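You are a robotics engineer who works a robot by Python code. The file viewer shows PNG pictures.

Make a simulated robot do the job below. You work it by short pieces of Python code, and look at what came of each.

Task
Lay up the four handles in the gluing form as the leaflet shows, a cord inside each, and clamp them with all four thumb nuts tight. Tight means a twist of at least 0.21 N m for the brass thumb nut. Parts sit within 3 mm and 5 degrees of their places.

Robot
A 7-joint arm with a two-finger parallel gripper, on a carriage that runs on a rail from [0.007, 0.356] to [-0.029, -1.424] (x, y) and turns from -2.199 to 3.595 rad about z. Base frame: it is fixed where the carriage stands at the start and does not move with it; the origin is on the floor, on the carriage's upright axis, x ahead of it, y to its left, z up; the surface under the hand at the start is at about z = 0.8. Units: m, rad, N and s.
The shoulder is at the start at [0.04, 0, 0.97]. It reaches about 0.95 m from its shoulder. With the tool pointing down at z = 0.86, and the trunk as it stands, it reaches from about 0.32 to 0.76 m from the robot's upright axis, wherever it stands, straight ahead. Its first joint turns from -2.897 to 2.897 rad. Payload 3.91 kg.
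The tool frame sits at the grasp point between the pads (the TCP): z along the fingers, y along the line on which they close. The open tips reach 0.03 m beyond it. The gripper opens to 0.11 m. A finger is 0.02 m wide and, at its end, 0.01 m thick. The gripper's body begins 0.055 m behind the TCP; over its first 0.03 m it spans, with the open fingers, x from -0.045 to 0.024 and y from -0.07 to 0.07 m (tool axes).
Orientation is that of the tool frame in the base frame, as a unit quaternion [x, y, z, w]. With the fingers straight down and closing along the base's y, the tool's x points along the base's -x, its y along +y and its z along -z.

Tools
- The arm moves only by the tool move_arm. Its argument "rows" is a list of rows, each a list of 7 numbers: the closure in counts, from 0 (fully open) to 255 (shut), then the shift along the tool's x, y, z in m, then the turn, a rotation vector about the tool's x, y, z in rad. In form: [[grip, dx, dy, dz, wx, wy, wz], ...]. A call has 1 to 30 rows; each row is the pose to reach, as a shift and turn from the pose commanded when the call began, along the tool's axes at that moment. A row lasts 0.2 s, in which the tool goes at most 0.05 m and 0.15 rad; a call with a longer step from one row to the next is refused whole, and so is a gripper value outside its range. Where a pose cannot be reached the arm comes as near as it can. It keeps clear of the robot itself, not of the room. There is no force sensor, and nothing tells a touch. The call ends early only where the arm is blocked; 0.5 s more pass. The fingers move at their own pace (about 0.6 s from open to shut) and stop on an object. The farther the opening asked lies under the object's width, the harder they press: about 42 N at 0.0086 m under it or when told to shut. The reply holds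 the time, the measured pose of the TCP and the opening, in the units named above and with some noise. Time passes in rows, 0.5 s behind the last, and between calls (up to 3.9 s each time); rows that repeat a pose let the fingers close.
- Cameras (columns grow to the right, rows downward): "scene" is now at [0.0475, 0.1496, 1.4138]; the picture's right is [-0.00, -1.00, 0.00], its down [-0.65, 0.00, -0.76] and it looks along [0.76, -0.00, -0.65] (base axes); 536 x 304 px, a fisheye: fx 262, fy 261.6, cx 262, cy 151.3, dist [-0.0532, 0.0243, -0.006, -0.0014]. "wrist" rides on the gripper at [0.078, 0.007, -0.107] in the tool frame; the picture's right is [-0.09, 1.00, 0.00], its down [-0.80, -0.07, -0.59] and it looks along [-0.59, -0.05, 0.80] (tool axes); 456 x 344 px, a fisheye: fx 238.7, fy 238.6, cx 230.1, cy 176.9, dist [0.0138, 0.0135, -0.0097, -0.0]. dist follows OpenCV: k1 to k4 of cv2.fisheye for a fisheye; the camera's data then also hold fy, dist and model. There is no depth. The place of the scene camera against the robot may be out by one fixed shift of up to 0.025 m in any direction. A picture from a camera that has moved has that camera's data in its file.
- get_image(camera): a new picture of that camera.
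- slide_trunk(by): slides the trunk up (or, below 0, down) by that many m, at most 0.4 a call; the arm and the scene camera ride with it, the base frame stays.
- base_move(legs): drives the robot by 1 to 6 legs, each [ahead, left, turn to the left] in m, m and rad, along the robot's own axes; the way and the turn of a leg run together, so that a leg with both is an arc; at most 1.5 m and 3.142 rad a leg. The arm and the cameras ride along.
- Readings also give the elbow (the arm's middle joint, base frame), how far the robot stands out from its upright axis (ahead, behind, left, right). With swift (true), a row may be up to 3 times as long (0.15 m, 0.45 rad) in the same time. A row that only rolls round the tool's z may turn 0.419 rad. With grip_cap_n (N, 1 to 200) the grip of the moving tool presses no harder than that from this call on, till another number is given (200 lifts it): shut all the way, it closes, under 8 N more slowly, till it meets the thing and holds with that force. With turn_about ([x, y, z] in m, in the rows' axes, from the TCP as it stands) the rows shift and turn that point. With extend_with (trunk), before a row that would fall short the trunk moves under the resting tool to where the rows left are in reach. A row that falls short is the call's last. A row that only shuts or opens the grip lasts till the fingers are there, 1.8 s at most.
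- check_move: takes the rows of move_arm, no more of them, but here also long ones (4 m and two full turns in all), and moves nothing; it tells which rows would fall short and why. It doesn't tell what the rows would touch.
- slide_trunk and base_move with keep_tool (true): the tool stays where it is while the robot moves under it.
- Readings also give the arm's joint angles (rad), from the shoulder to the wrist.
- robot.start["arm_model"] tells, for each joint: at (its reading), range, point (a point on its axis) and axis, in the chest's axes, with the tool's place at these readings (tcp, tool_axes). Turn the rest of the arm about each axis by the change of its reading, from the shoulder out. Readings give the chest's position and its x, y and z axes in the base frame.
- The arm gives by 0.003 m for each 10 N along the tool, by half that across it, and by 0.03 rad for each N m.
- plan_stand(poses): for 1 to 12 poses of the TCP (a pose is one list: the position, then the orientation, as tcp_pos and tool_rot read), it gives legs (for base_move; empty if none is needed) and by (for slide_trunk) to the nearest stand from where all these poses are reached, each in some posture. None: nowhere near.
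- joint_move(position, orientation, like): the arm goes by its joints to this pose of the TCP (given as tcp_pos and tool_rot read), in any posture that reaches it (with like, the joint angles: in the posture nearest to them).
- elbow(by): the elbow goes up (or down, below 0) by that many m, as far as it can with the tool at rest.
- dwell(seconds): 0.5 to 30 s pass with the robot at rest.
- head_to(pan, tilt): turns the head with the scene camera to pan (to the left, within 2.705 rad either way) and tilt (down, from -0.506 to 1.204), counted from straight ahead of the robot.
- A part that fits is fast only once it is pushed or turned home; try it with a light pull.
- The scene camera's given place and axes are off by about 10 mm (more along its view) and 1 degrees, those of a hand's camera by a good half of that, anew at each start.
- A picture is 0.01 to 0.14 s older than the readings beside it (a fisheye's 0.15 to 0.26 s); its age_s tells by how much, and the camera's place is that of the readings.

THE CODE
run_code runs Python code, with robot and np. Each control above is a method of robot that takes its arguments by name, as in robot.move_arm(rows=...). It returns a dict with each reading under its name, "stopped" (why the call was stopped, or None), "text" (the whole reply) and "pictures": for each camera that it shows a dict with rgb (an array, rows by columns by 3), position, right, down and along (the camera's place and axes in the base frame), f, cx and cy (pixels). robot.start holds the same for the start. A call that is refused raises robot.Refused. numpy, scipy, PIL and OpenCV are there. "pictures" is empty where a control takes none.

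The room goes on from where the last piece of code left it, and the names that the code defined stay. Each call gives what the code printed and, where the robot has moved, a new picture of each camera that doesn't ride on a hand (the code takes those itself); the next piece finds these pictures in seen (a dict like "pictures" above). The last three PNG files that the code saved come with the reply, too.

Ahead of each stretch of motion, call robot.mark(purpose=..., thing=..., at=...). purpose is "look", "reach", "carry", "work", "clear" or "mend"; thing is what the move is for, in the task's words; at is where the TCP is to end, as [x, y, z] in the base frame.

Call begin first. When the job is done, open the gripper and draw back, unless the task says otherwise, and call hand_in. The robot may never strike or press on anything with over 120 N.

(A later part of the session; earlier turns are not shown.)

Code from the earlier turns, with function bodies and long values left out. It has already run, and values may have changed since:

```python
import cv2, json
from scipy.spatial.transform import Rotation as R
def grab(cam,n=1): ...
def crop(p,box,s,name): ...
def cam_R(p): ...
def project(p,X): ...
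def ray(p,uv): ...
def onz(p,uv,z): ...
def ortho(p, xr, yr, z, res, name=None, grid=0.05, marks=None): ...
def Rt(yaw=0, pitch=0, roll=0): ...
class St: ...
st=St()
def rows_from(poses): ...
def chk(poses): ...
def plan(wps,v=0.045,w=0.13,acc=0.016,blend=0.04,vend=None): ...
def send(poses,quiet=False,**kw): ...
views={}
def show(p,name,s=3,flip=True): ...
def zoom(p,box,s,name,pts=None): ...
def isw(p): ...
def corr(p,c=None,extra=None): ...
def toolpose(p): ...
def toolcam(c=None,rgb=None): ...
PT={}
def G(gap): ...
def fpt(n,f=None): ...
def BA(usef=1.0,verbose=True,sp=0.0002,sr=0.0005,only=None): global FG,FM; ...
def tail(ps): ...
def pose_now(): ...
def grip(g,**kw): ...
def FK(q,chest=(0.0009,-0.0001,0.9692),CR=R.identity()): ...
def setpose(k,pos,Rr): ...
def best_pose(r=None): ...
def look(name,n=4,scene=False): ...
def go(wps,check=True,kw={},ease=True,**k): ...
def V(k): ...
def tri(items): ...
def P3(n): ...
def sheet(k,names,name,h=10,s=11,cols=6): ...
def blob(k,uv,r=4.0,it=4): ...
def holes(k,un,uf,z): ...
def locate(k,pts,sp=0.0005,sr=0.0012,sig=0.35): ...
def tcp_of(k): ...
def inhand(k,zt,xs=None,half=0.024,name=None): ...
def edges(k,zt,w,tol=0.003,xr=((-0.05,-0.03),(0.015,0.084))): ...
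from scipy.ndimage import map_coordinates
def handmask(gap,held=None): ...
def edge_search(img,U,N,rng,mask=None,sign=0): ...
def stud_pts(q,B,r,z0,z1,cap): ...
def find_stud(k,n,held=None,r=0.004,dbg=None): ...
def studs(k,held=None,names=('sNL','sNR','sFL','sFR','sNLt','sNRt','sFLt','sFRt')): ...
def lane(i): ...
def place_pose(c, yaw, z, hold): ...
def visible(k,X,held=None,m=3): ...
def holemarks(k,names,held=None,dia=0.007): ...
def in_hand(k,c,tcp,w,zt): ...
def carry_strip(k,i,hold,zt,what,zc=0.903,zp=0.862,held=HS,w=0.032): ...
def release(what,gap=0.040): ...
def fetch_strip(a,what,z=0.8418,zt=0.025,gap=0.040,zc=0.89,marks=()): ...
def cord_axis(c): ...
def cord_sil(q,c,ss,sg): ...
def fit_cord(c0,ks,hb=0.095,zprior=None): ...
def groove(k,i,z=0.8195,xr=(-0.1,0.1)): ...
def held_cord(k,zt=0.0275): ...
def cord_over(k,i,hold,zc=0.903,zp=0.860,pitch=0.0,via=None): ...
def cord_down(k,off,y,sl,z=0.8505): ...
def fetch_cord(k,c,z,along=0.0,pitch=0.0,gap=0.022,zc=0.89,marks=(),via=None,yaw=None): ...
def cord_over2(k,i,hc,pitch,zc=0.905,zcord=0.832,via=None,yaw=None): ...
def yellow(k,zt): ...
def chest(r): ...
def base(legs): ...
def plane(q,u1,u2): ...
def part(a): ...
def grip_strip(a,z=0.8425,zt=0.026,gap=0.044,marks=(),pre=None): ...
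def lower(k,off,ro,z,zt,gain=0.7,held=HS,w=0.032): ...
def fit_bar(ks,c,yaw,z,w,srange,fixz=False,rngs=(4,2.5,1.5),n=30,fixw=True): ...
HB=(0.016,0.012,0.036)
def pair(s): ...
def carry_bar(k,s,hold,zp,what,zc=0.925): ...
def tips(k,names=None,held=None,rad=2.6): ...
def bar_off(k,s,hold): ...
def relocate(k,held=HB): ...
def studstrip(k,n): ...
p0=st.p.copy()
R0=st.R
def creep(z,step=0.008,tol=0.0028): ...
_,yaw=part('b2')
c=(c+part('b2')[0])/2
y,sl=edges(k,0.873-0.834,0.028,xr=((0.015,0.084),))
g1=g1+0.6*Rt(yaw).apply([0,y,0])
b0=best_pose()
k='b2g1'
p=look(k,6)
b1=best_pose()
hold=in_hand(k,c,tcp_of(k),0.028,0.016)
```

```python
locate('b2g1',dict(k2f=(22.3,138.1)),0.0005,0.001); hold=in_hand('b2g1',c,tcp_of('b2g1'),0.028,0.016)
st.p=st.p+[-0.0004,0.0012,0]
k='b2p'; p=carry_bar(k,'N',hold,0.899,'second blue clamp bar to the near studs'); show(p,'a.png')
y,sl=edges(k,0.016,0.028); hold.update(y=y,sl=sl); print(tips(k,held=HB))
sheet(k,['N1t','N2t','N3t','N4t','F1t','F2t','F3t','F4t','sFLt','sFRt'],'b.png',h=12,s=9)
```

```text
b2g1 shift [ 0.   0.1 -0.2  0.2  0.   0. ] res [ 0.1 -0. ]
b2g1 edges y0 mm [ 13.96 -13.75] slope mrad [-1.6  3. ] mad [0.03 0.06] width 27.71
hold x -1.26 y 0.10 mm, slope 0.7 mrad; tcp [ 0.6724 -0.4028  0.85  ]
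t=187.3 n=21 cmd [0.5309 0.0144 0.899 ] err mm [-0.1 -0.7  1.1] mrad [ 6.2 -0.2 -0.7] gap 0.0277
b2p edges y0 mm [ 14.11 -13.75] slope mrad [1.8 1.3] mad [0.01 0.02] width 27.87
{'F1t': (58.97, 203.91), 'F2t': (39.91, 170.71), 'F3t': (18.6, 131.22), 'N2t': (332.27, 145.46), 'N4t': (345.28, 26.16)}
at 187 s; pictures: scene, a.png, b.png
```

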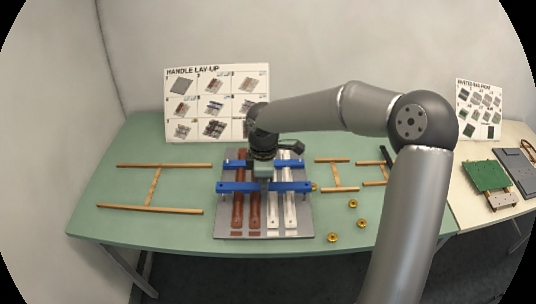

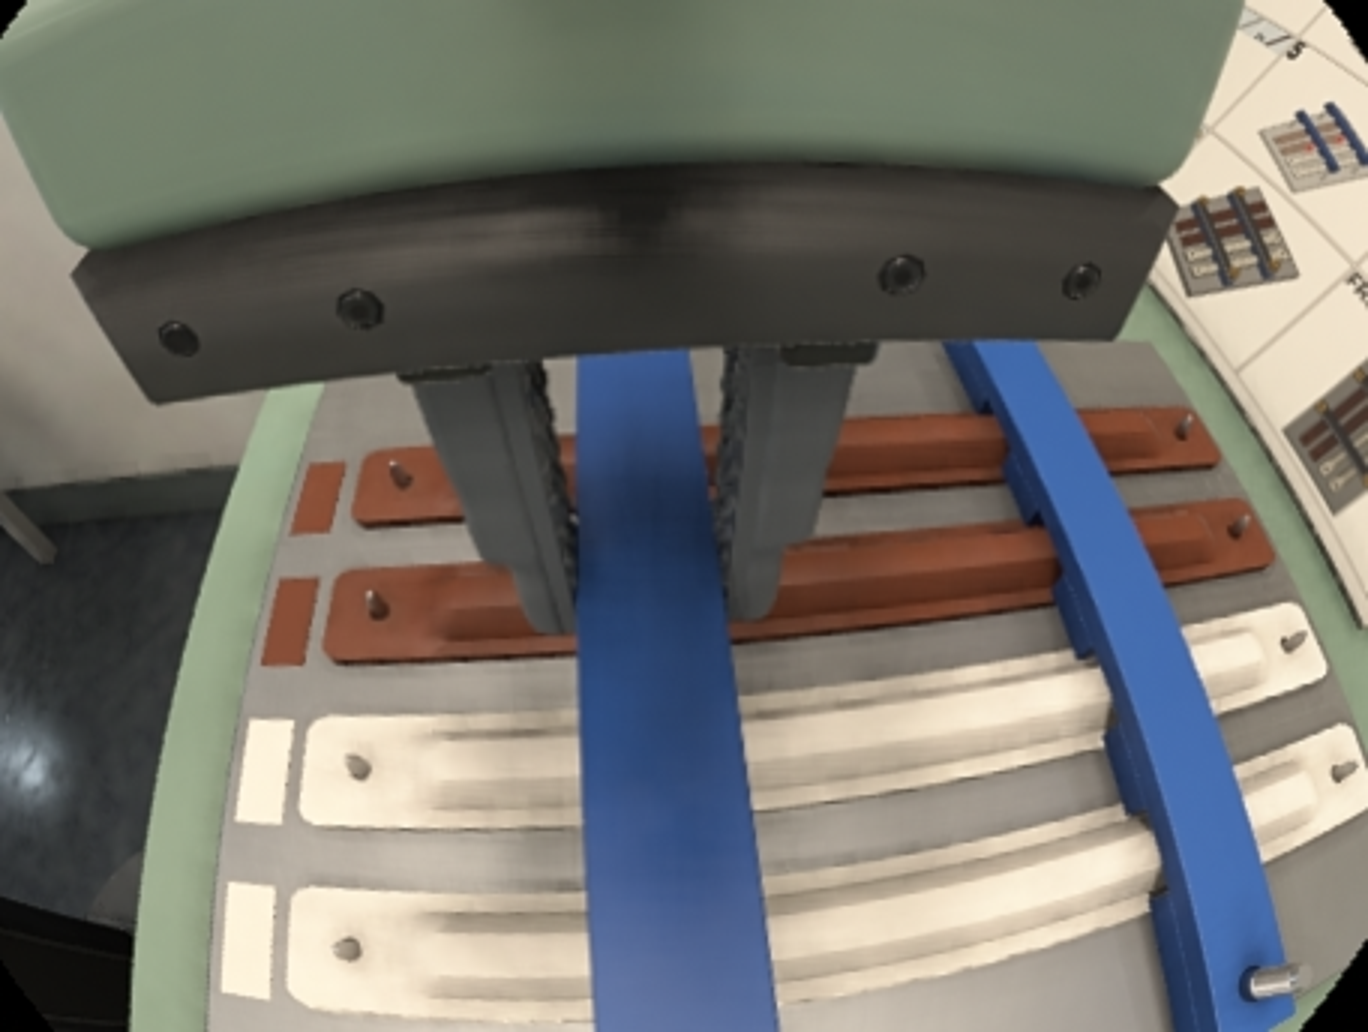

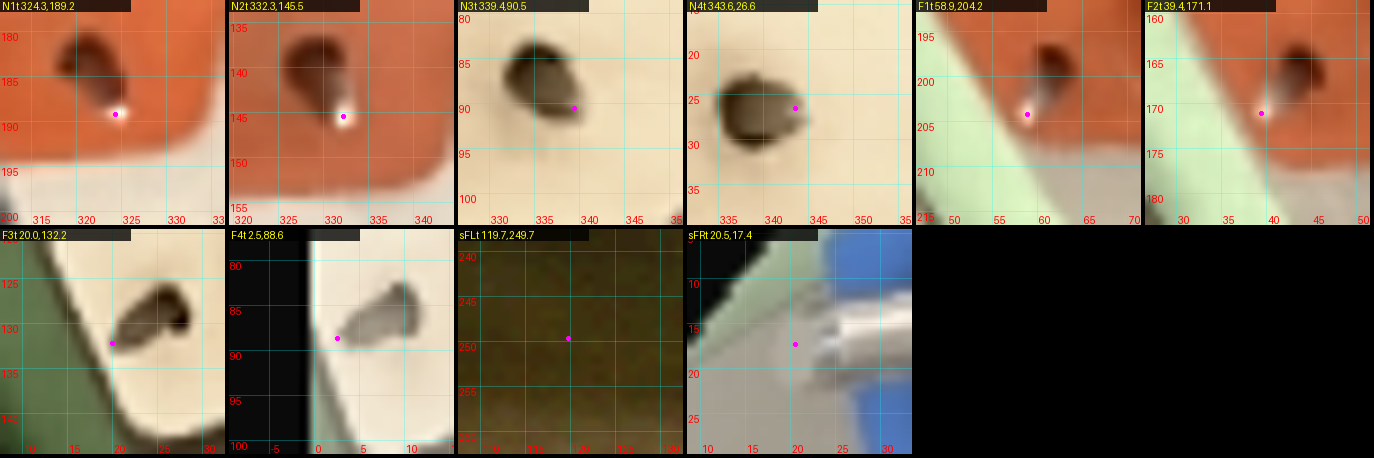

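```python
def tips(k,names=('N1t','N2t','F1t','F2t'),held=None,rad=2.6):
    a=views[k]['rgb'].astype(np.float32).mean(2); d=cv2.GaussianBlur(a,(0,0),0.7)-cv2.GaussianBlur(a,(0,0),1.4); o={}
    for n in names:
        u=project(V(k),fpt(n))
        if not(3<u[0]<452 and 3<u[1]<212): continue
        g=np.arange(-rad,rad+.01,0.1); X,Y=np.meshgrid(u[0]+g,u[1]+g); v=map_coordinates(d,[Y,X],order=3); v[np.hypot(X-u[0],Y-u[1])>rad]=-99
        j=np.unravel_index(v.argmax(),v.shape)
        if v[j]>3 and np.hypot(X[j]-u[0],Y[j]-u[1])<rad-0.2: o[n]=(round(float(X[j]),2),round(float(Y[j]),2))
    return o
def relocate(k,held=HB):
    o=tips(k,held=held); print(o); return locate(k,o,0.0007,0.0013) if o else None
o=tips('b2p'); o.update(N3t=(339.5,90.9),N4t=(343.7,26.8)); print(o); locate('b2p',o,0.0007,0.0013); off,ro=bar_off('b2p','N',hold)
t1=st.p-0.7*off; R1=R.from_rotvec([-0.003,0,-0.6*ro[2]])*st.R
go([(t1+[0,0,-0.002],R1,255,0.003),([t1[0],t1[1],0.888],R1,255,0.004)],blend=0.001)
p=look('b2p2',4); relocate('b2p2'); edges('b2p2',0.016,0.028); off,ro=bar_off('b2p2','N',hold)
if best_pose()[0][2]-st.p[2]<0.0025:
    t1=st.p-0.6*off; send([(t1+[0,0,-0.004],R.from_rotvec(-0.5*ro)*st.R,255)],quiet=True)
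    print(creep(0.8535))
p=look('b2d',4,scene=True); edges('b2d',0.016,0.028); crop(views['b2d_s'],(195,135,330,245),9,'c.png'); show(p,'a.png',2)
```

```text
{'N1t': (324.79, 189.09), 'N2t': (332.27, 145.46), 'F1t': (58.97, 203.91), 'F2t': (39.91, 170.71), 'N3t': (339.5, 90.9), 'N4t': (343.7, 26.8)}
b2p shift [ 0.2 -0.1  0.3 -0.  -0.6  0.5] res [-0.4  0.   0.1  0.   0.2  0.1 -0.1  0.2  0.  -0.3  0.1  0. ]
holes minus stud tops mm: left [ 0.19 -0.76  6.75] right [ 0.   -0.53  5.28]
t=188.4 n=5 cmd [0.5308 0.0149 0.888 ] err mm [-1.   0.7  0.1] mrad [-0.6 -0.3  0.1] gap 0.0277
{'N1t': (327.88, 196.45), 'N2t': (336.53, 151.86), 'F1t': (53.6, 209.99), 'F2t': (33.01, 177.04)}
b2p2 shift [ 0.4 -0.4  0.5  0.2 -0.4 -0.6] res [-0.2  0.3  0.2 -0.2 -0.1  0.4  0.  -0.4]
b2p2 edges y0 mm [ 14.13 -13.77] slope mrad [1.7 1.4] mad [0.02 0.03] width 27.90
holes minus stud tops mm: left [-0.57  0.6  -6.31] right [-0.69  0.83 -5.49]
cmd z 0.8760 tcp [0.5303 0.0152 0.8768] err [-0.9  0.8  0.8] [ 0.  -0.2 -0.8]
cmd z 0.8680 tcp [0.5306 0.0154 0.8684] err [-0.6  0.9  0.4] [-0.5 -1.2 -0.8]
cmd z 0.8600 tcp [0.5305 0.0148 0.8599] err [-0.7  0.3 -0.1] [ 2.4  0.  -0.6]
cmd z 0.8535 tcp [0.5312 0.0154 0.8558] err [0.  0.9 2.3] [ 0.9 -2.5 -0.1]
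True
b2d edges y0 mm [ 14.14 -13.82] slope mrad [0.6 1.8] mad [0.04 0.03] width 27.96
at 192 s; pictures: scene, c.png, a.png
```

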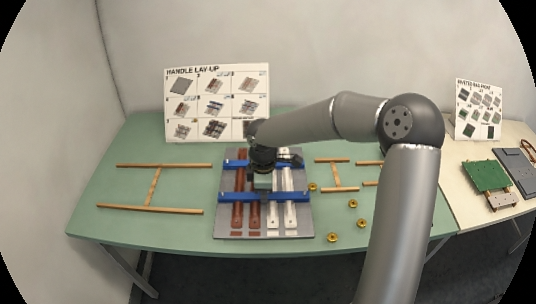

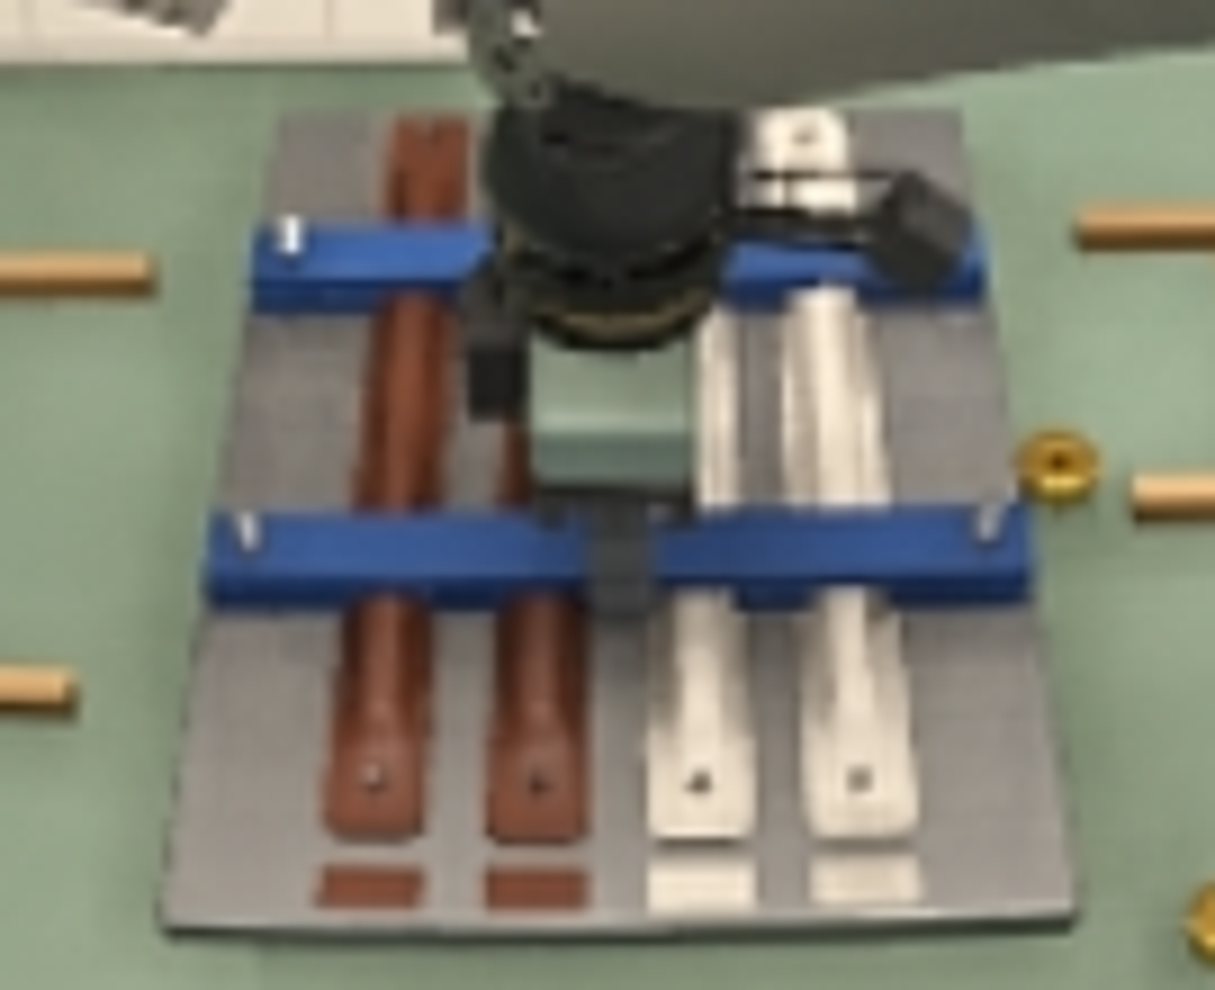

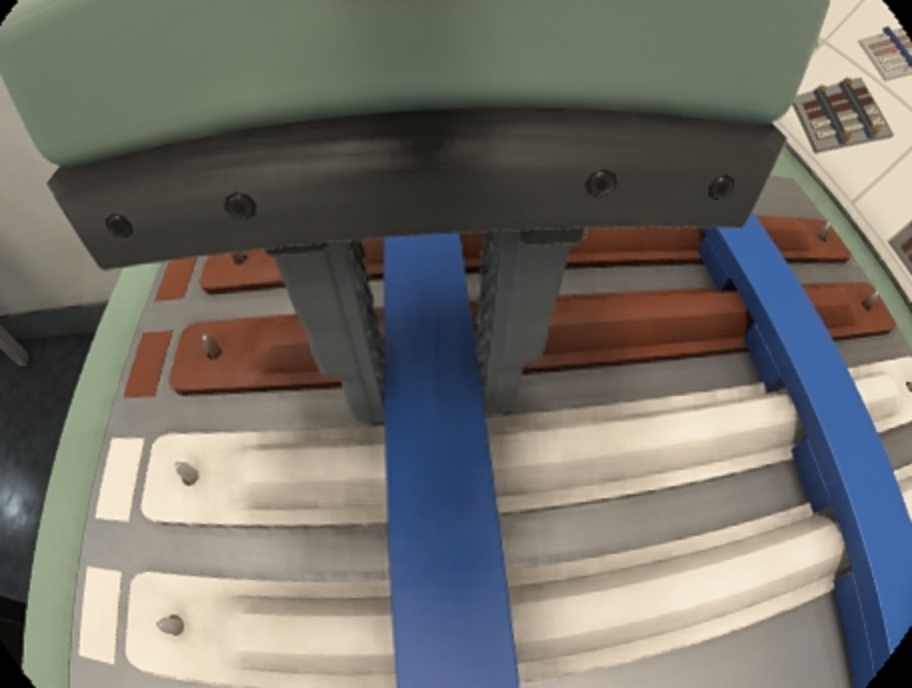

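```python
release('blue clamp bar on the near studs',0.040)
c,yaw=part('k1'); robot.mark(purpose='reach',thing='black bar',at=[c[0],c[1],0.8455])
go([([st.p[0],st.p[1],0.908],st.R,st.g),([0.59,-0.45,0.908],Rt(yaw),G(0.036))],blend=0.025)
k='k1h'; p=look(k,6); show(p,'a.png')
sheet(k,['k1n','k1f','k2f','k2n','nutB','nutC','nutA'],'b.png',h=12,s=9)
r=fit_bar([k],c,yaw,0.8225,0.021,(-0.13,0.08),fixz=True,fixw=False)
```

```text
t=196.4 n=18 cmd [ 0.59  -0.45   0.908] err mm [ 0.6  0.3 -0.6] mrad [ 4.1  0.9 -3.2] gap 0.0366
bar centre [ 0.6317 -0.4514] yaw -0.0293 z 0.8225 w 0.0219 n 62 mad 0.13
at 196 s; pictures: scene, a.png, b.png
```

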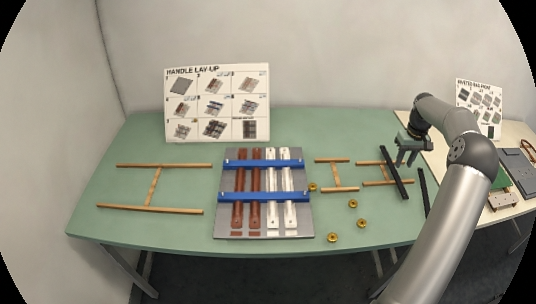

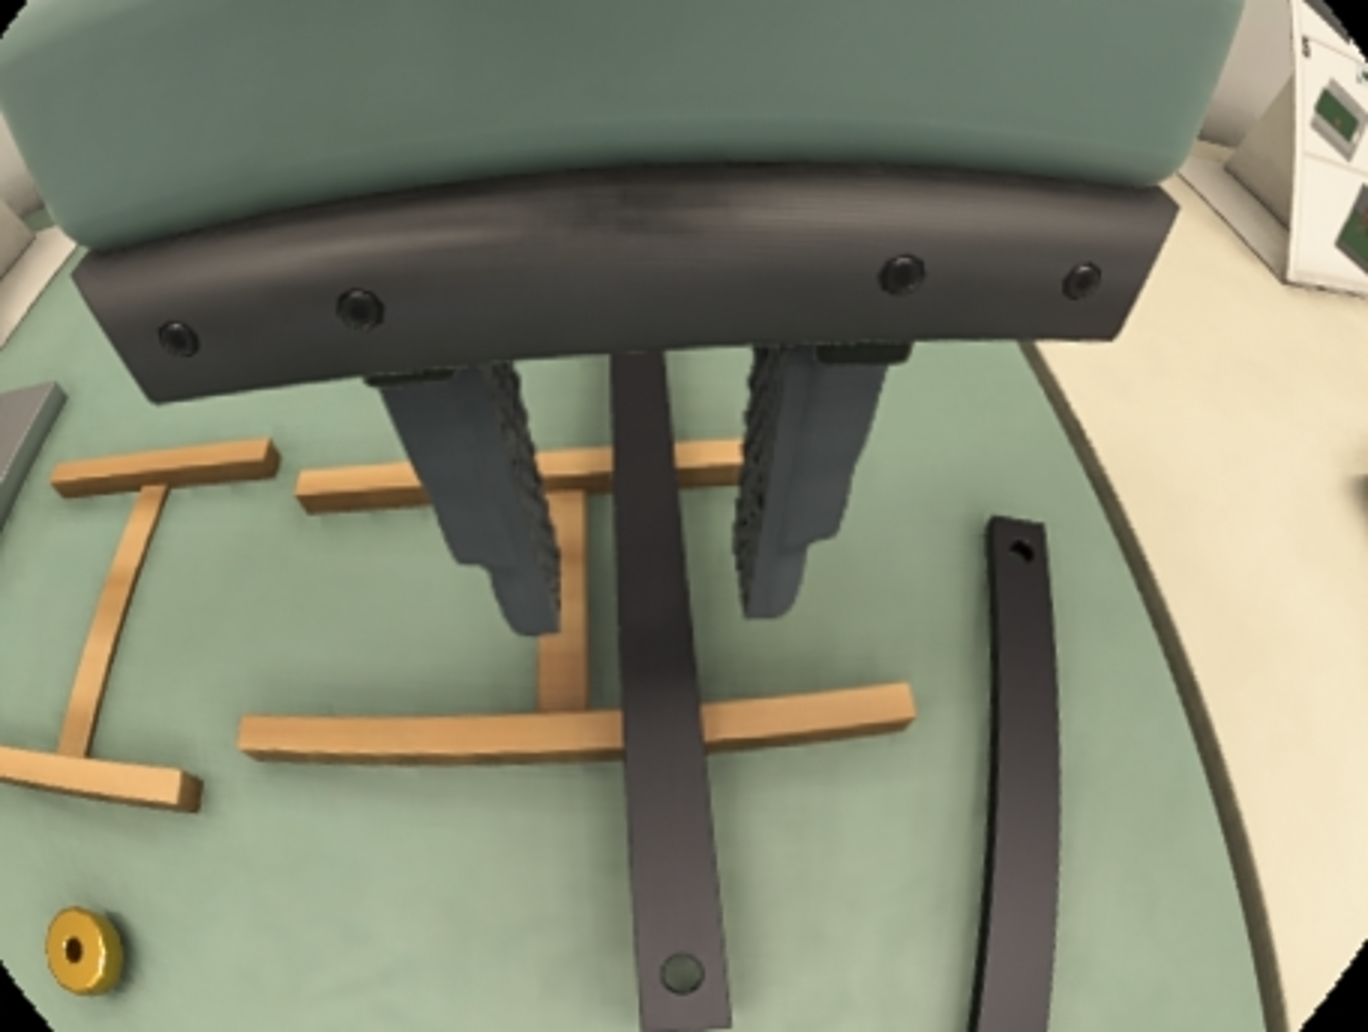

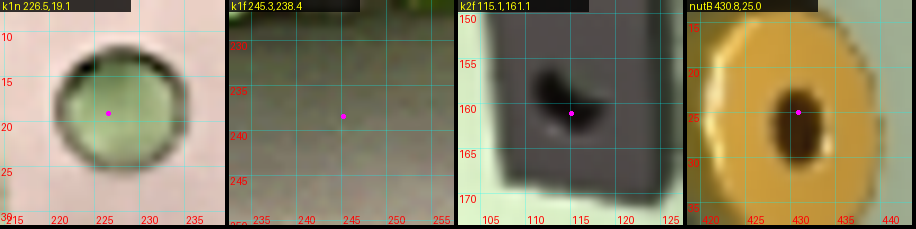

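```python
locate('k1h',dict(k1n=(227.9,18.6),k2f=(114.6,159.3),nutB=(430.7,26.7)),0.0008,0.005)
cc,yaw,z,w=fit_bar(['k1h'],c,-0.02,0.8225,0.022,(-0.13,0.08),fixz=True,fixw=False)
n0=onz(V('k1h'),(227.9,18.6),0.8225); print(n0,PT['k1n'])
c=np.array([((n0+PT['k1n'])/2)[0]+0.12,cc[1],0.8225]); g1=np.array([c[0],c[1],0.8447])
go([(g1+[0,0,0.03],Rt(yaw),G(0.036)),(g1,Rt(yaw),G(0.036),0.012)],blend=0.02); b0=best_pose()
p=look('k1g0'); y,sl=edges('k1g0',0.023,0.022,xr=((0.015,0.08),)); assert abs(y)<0.0035
grip(255,grip_cap_n=40)
k='k1g1'; p=look(k,6); show(p,'a.png',2); b1=best_pose(); setpose(k,(b0[0]+b1[0])/2,b1[1])
sheet(k,['k2f','k2n','nutB','nutA'],'b.png',h=12,s=9); hold=in_hand(k,c,tcp_of(k),0.022,0.023)
```

```text
k1h shift [ 0.1 -0.8  0.8 -0.3 -1.  10. ] res [-0.2 -0.   0.1  0.1  0.2 -0. ]
bar centre [ 0.6317 -0.4511] yaw -0.0192 z 0.8225 w 0.0220 n 62 mad 0.13
[ 0.51177747 -0.44888462  0.8225    ] [ 0.5117371  -0.44905438  0.82186325]
t=197.9 n=7 cmd [ 0.6318 -0.4511  0.8447] err mm [-0.5  1.2 -0.4] mrad [ 4.1  1.4 -1.7] gap 0.0366
k1g0 edges y0 mm [ 10.13 -11.93] slope mrad [ 1.7 -1.1] mad [0.07 0.03] width 22.07
t=198.5 n=1 tcp [0.6309, -0.4497, 0.8444] err mm [-0.9  1.4 -0.3] rot mrad [ 6.   1.9 -2.8] gap 0.0216 stop None
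k1g1 edges y0 mm [ 11.32 -10.63] slope mrad [ 2.8 -2.9] mad [0.07 0.05] width 21.95
hold x -0.53 y 0.34 mm, slope -0.1 mrad; tcp [ 0.6313 -0.4499  0.8443]
at 199 s; pictures: scene, a.png, b.png
```

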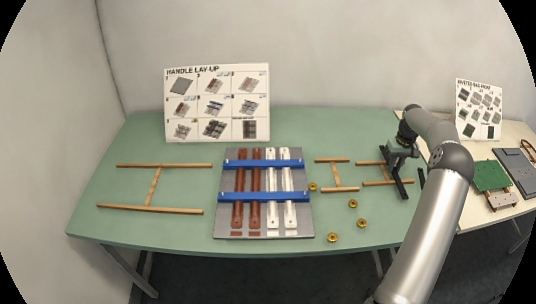

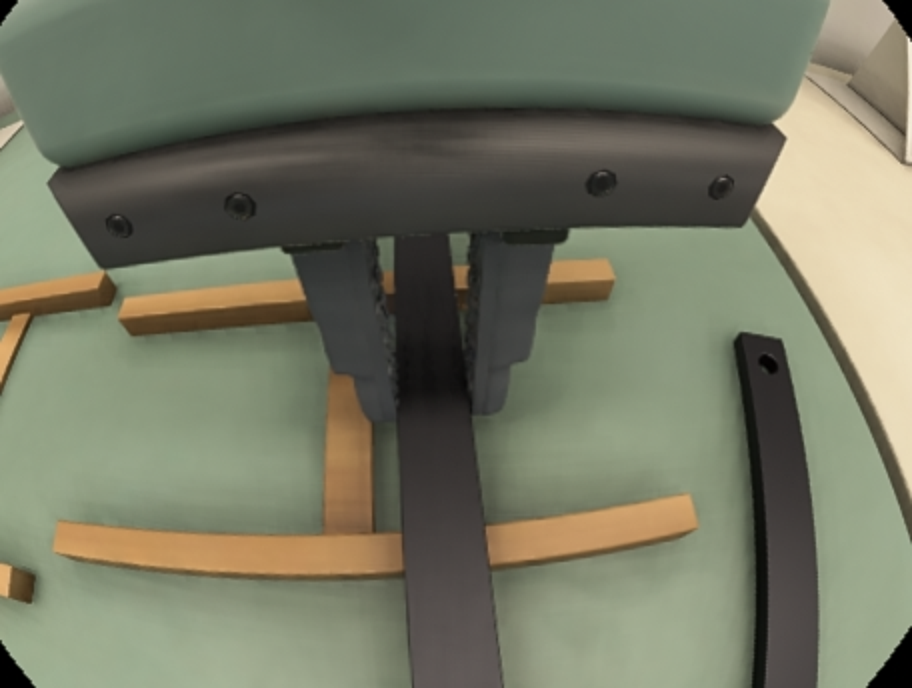

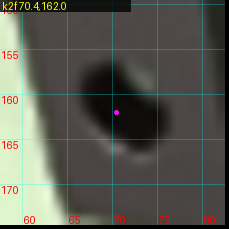

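```python
locate('k1g1',dict(k2f=(71.4,161.5)),0.0005,0.001); hold=in_hand('k1g1',c,tcp_of('k1g1'),0.022,0.023)
def bar_off(k,s,hold,zb=0.030):
    a,A=tcp_of(k); out=[]
    for sg,n in((-1,'L'),(1,'R')):
        h=a+A.apply([hold['x']+sg*0.12,hold['y']+sg*0.12*hold['sl'],zb]); out.append(h-fpt('s%s%st'%(s,n)))
    out=np.array(out); print('holes minus stud tops mm: left',np.round(out[0]*1000,2),'right',np.round(out[1]*1000,2))
    return np.r_[out.mean(0)[:2],0],np.array([0,0,-(out[0,0]-out[1,0])/0.24])
k='k1p'; p=carry_bar(k,'F',hold,0.8955,'black bar to the far studs',zc=0.922); show(p,'a.png',2)
y,sl=edges(k,0.023,0.022,xr=((0.015,0.084),)); hold.update(y=y,sl=sl)
o=tips(k); print(o); locate(k,o,0.0007,0.003); off,ro=bar_off(k,'F',hold)
sheet(k,['N1t','N2t','F1t','F2t','F3t','F4t'],'b.png',h=12,s=9); crop(views[k+'_s'],(195,125,330,235),9,'c.png')
```

```text
k1g1 shift [ 0.  -0.5  0.5 -0.4 -0.1 -0.1] res [-0.2  0.1]
k1g1 edges y0 mm [ 11.32 -10.63] slope mrad [ 2.8 -2.9] mad [0.07 0.05] width 21.95
hold x -0.50 y 0.34 mm, slope -0.1 mrad; tcp [ 0.6313 -0.4504  0.8448]
t=202.8 n=21 cmd [0.6711 0.0124 0.8955] err mm [ 1.2  1.3 -0.4] mrad [ 0.7 -0.3 -1.6] gap 0.0216
k1p edges y0 mm [ 11.35 -10.68] slope mrad [ 4.3 -3.8] mad [0.04 0.04] width 22.03
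{'N1t': (431.59, 179.96), 'N2t': (448.9, 143.81), 'F1t': (162.12, 202.72), 'F2t': (146.45, 160.31)}
k1p shift [ 0.1 -0.4 -0.4 -0.4 -0.6 -0.1] res [ 0.7  0.5 -1.5 -0.6 -0.6  0.   0.5 -0.1]
holes minus stud tops mm: left [1.56 0.76 5.28] right [1.17 0.98 5.19]
at 203 s; pictures: scene, a.png, b.png, c.png
```

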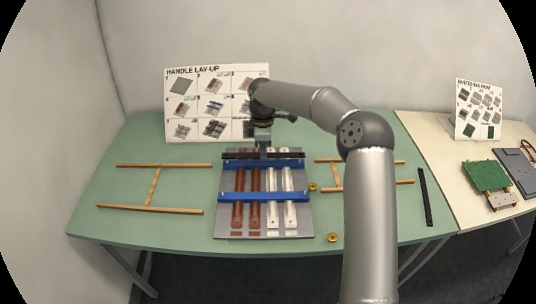

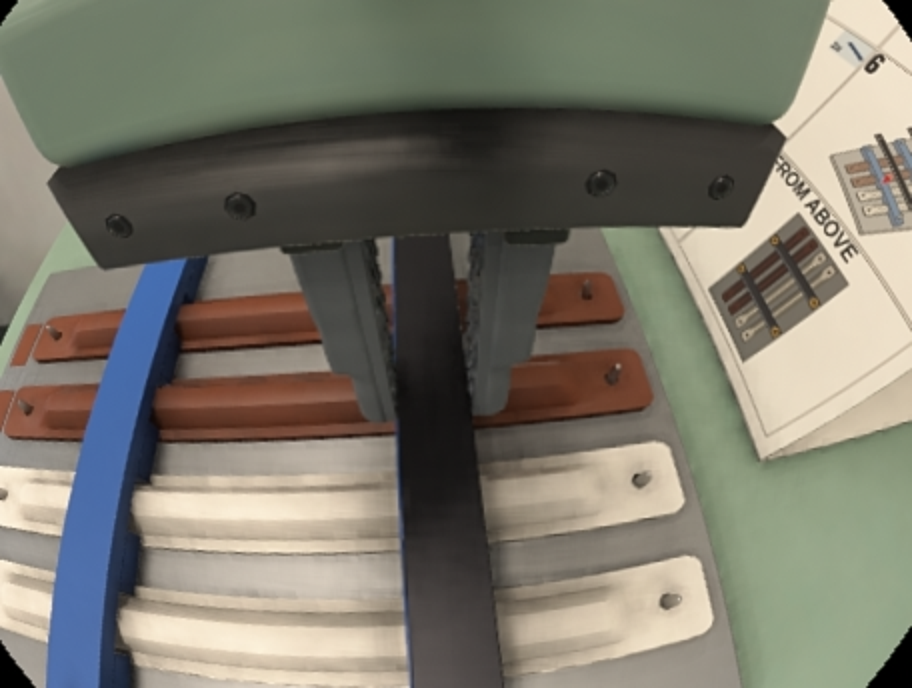

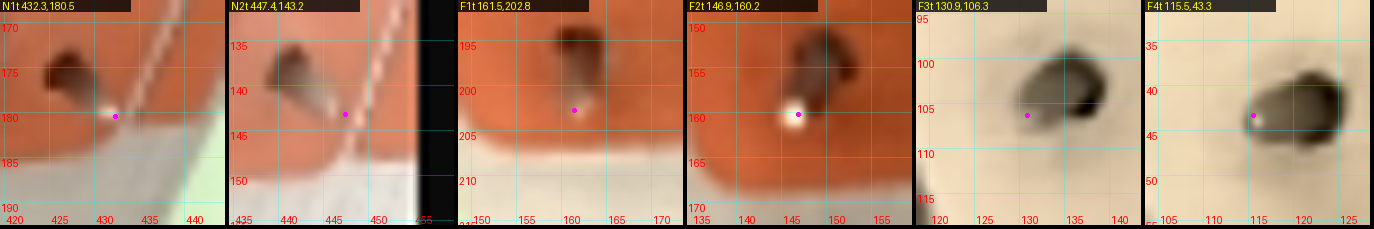

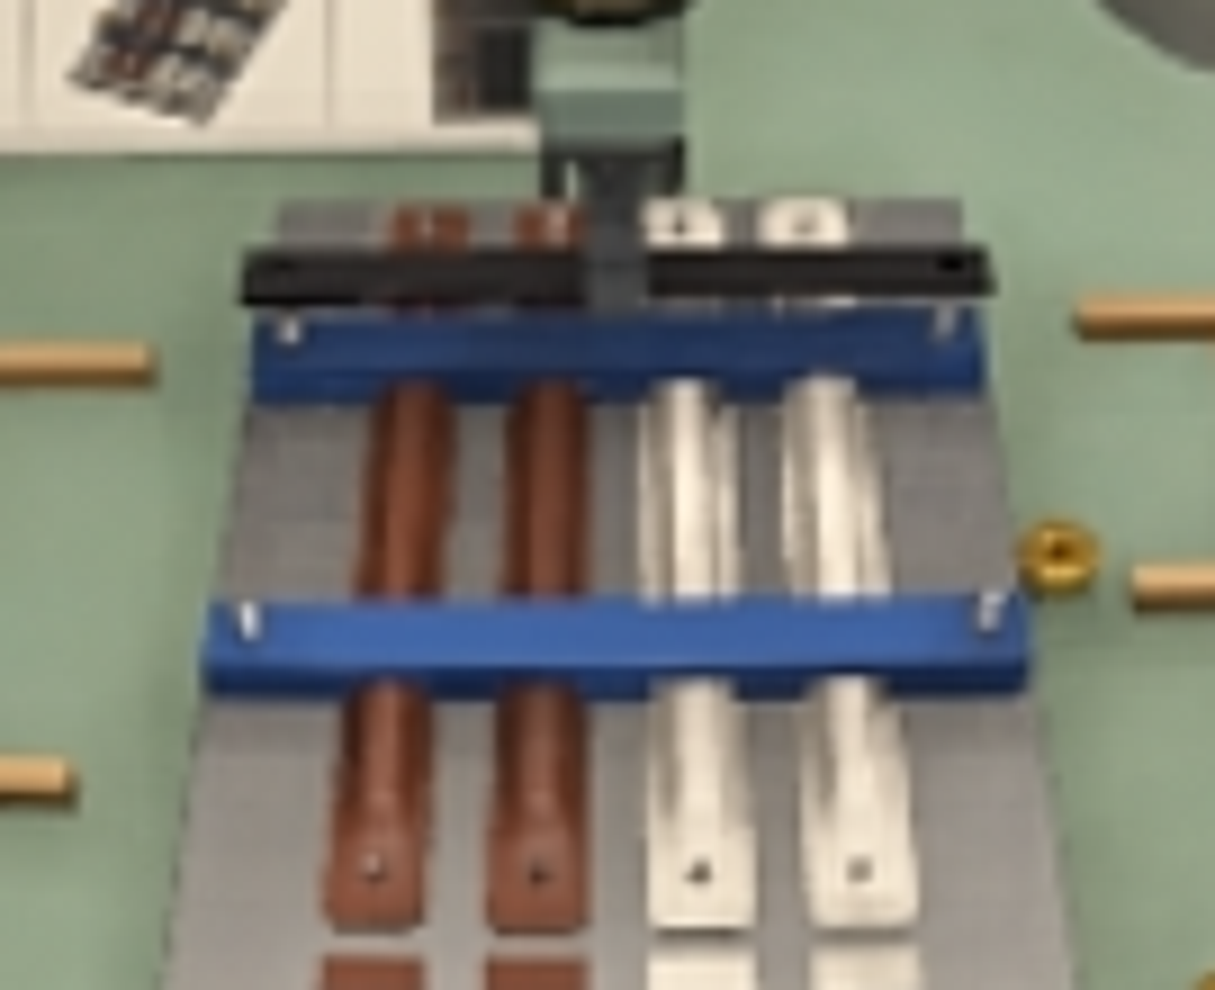

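```python
o=dict(N1t=(431.6,180.0),F1t=(161.7,203.0),F2t=(146.45,160.3),F3t=(130.9,106.8),F4t=(115.9,44.0)); locate(k,o,0.0007,0.003); off,ro=bar_off(k,'F',hold)
t1=st.p-0.8*off; R1=R.from_rotvec([0,0,-0.6*ro[2]])*st.R
go([(t1+[0,0,-0.002],R1,255,0.003),([t1[0],t1[1],0.884],R1,255,0.004)],blend=0.001)
p=look('k1p2',4); o=tips('k1p2',('N1t','F1t','F2t')); print(o); locate('k1p2',o,0.0007,0.0015); edges('k1p2',0.023,0.022,xr=((0.015,0.084),)); off,ro=bar_off('k1p2','F',hold)
if best_pose()[0][2]-st.p[2]<0.0025: print(creep(0.8685))
p=look('k1d',4,scene=True); crop(views['k1d_s'],(195,125,330,235),9,'c.png'); show(p,'a.png',2)
```

```text
k1p shift [ 0.1 -0.7  0.4 -1.6  1.4 -1. ] res [ 0.1  0.1 -0.2 -0.1  0.5  0.1  0.  -0.1 -0.3 -0.1]
holes minus stud tops mm: left [1.45 0.38 5.77] right [0.85 0.61 5.99]
t=204.2 n=6 cmd [0.6702 0.012  0.884 ] err mm [-0.3  1.1 -0.6] mrad [ 0.6  0.6 -2.2] gap 0.0216
{'N1t': (435.99, 186.35), 'F1t': (157.58, 210.68), 'F2t': (141.8, 168.09)}
k1p2 shift [ 0.8 -0.3  0.6  0.2 -0.1 -0.8] res [ 0.   0.1 -0.   0.1 -0.2 -0.2]
k1p2 edges y0 mm [ 11.09 -12.06] slope mrad [ 4.6 -1.8] mad [0.04 0.02] width 23.15
holes minus stud tops mm: left [-0.14  0.3  -5.34] right [-0.5   0.53 -5.52]
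cmd z 0.8760 tcp [0.6696 0.0126 0.8768] err [-0.5  0.5  0.8] [ 0.4 -2.8 -2.5]
cmd z 0.8685 tcp [0.6701 0.0128 0.8746] err [-0.1  0.8  6.1] [ 0.  -5.4 -3.5]
False
at 206 s; pictures: scene, c.png, a.png
```

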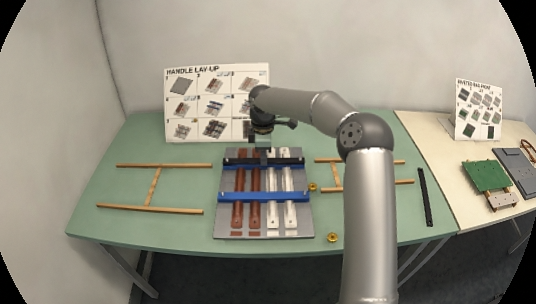

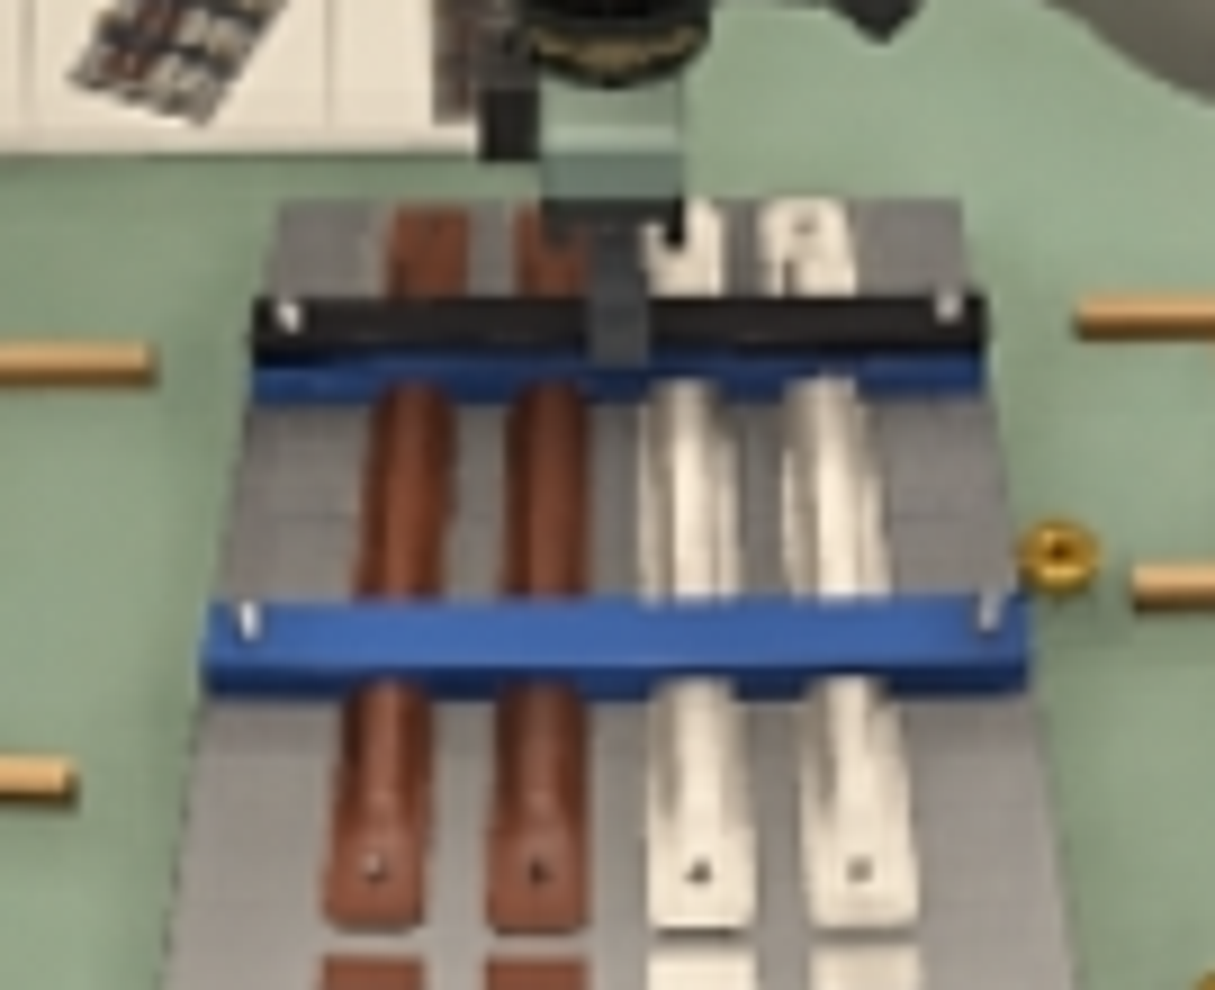

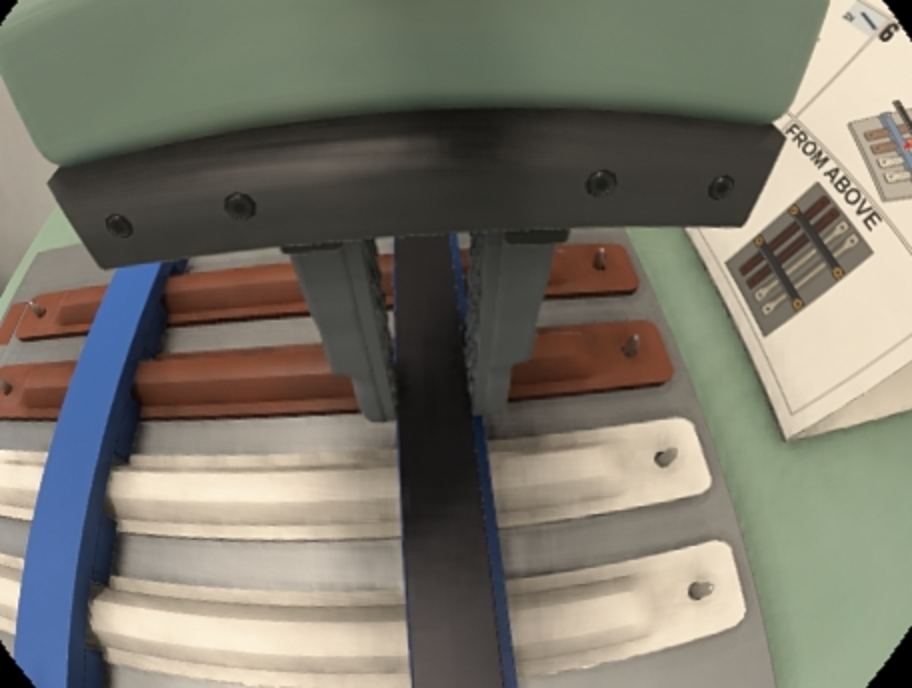

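```python
def ease_past(ledge,offs=((0.0009,0),(0,-0.0012),(0,0.0012),(-0.0009,0))):
    p0=st.p.copy(); R0=st.R; robot.mark(purpose='mend',thing='bar caught on the studs',at=[p0[0],p0[1],ledge-0.005])
    for dx,dy in offs:
        send([(np.array([p0[0]+dx*0.6,p0[1]+dy*0.6,ledge+0.0008]),R0,255),(np.array([p0[0]+dx,p0[1]+dy,ledge+0.0005]),R0,255),(np.array([p0[0]+dx,p0[1]+dy,ledge-0.0035]),R0,255)],quiet=True); a,A=best_pose()
        print(dx,dy,'tcp',np.round(a,4),'err',np.round((a-st.p)*1000,1),np.round((A*R0.inv()).as_rotvec()*1000,1))
        if a[2]<ledge-0.0018: return True
    return False
if ease_past(0.8746): print(creep(0.868))
p=look('k1d2',4,scene=True); crop(views['k1d2_s'],(195,125,330,235),9,'c.png'); show(p,'a.png',2)
```

```text
0.0009 0 tcp [0.6707 0.0134 0.8703] err [-0.4  1.4 -0.8] [ 0.8  2.  -2. ]
cmd z 0.8680 tcp [0.671  0.014  0.8698] err [-0.   1.9  1.8] [ 1.7  0.6 -2.1]
True
at 207 s; pictures: scene, c.png, a.png
```

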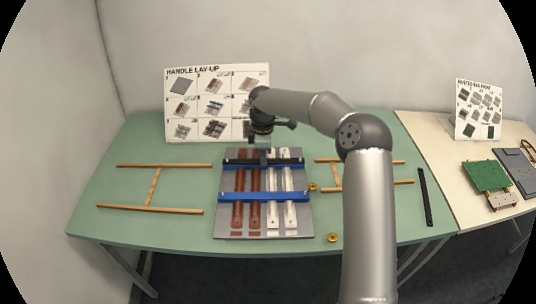

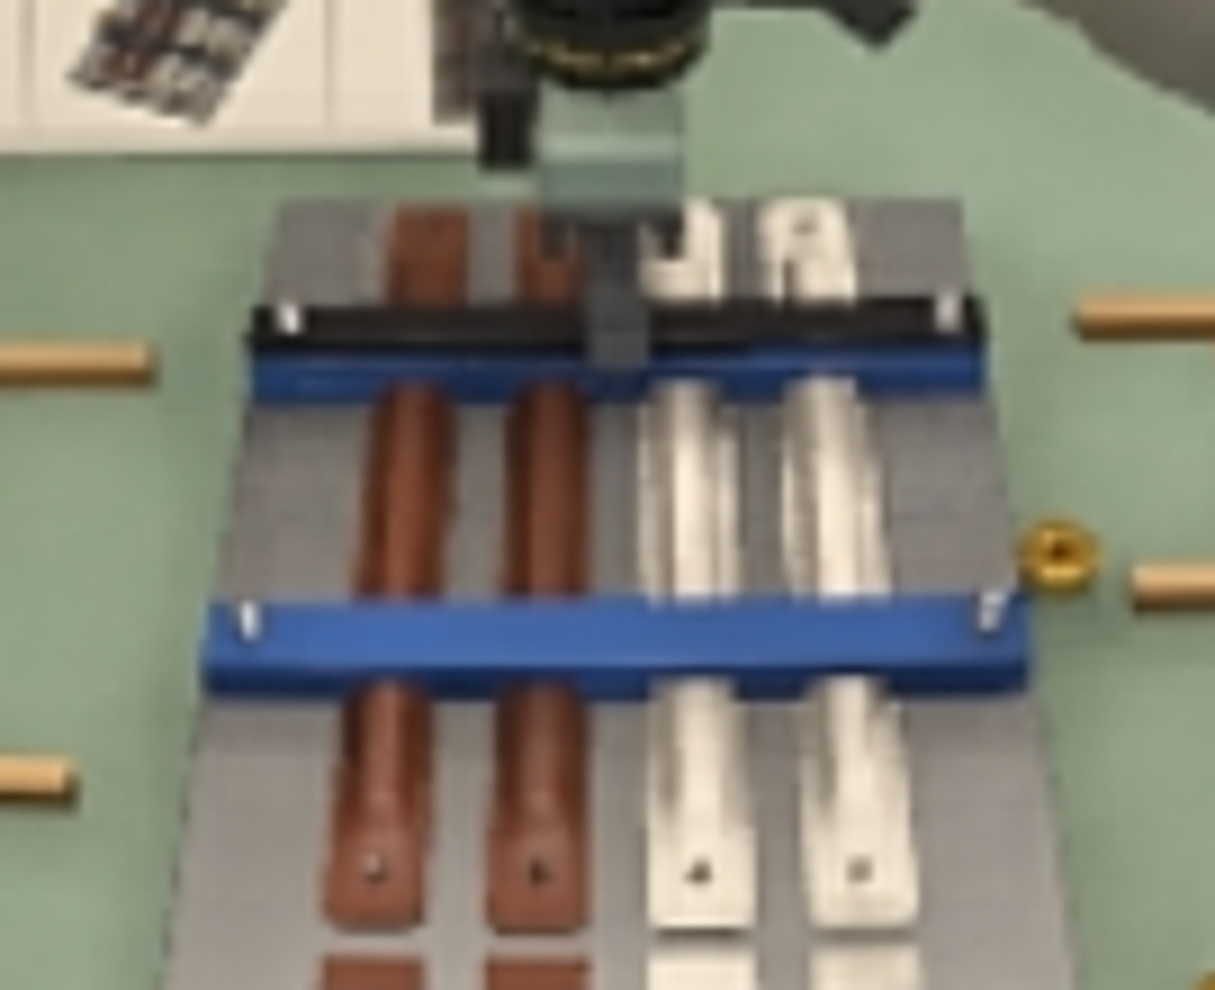

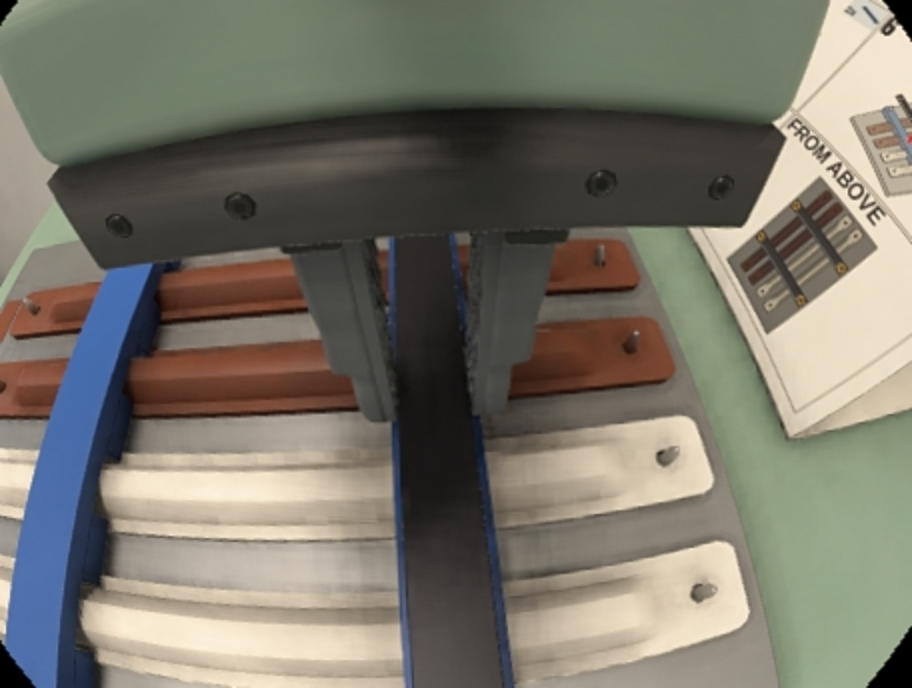

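```python
release('black bar on the far studs',0.036)
c,yaw=part('k2'); u=np.array([np.cos(yaw),np.sin(yaw),0]); robot.mark(purpose='reach',thing='second black bar',at=[c[0],c[1],0.8305])
h=c-0.04*u
go([([st.p[0],st.p[1],0.91],st.R,st.g),([h[0],h[1],0.91],Rt(yaw),G(0.038)),([h[0]+0.004,h[1]-0.001,0.88],Rt(yaw),G(0.038),0.02)],blend=0.025)
k='k2h'; p=look(k,6); show(p,'a.png')
sheet(k,['k2n','k2f','nutB','nutC'],'b.png',h=12,s=9)
r=fit_bar([k],c,yaw,0.8082,0.022,(-0.13,0.08),fixz=False,fixw=True); print(c,yaw)
```

```text
t=212.0 n=21 cmd [ 0.4817 -0.5369  0.88  ] err mm [-1.9  2.2 -0.2] mrad [-2.7  2.4  2.8] gap 0.0382
bar centre [ 0.5161 -0.5471] yaw -0.3051 z 0.8072 w 0.0220 n 58 mad 0.14
[ 0.51580479 -0.54798627  0.80871579] -0.3077555673117935
at 212 s; pictures: scene, a.png, b.png
```

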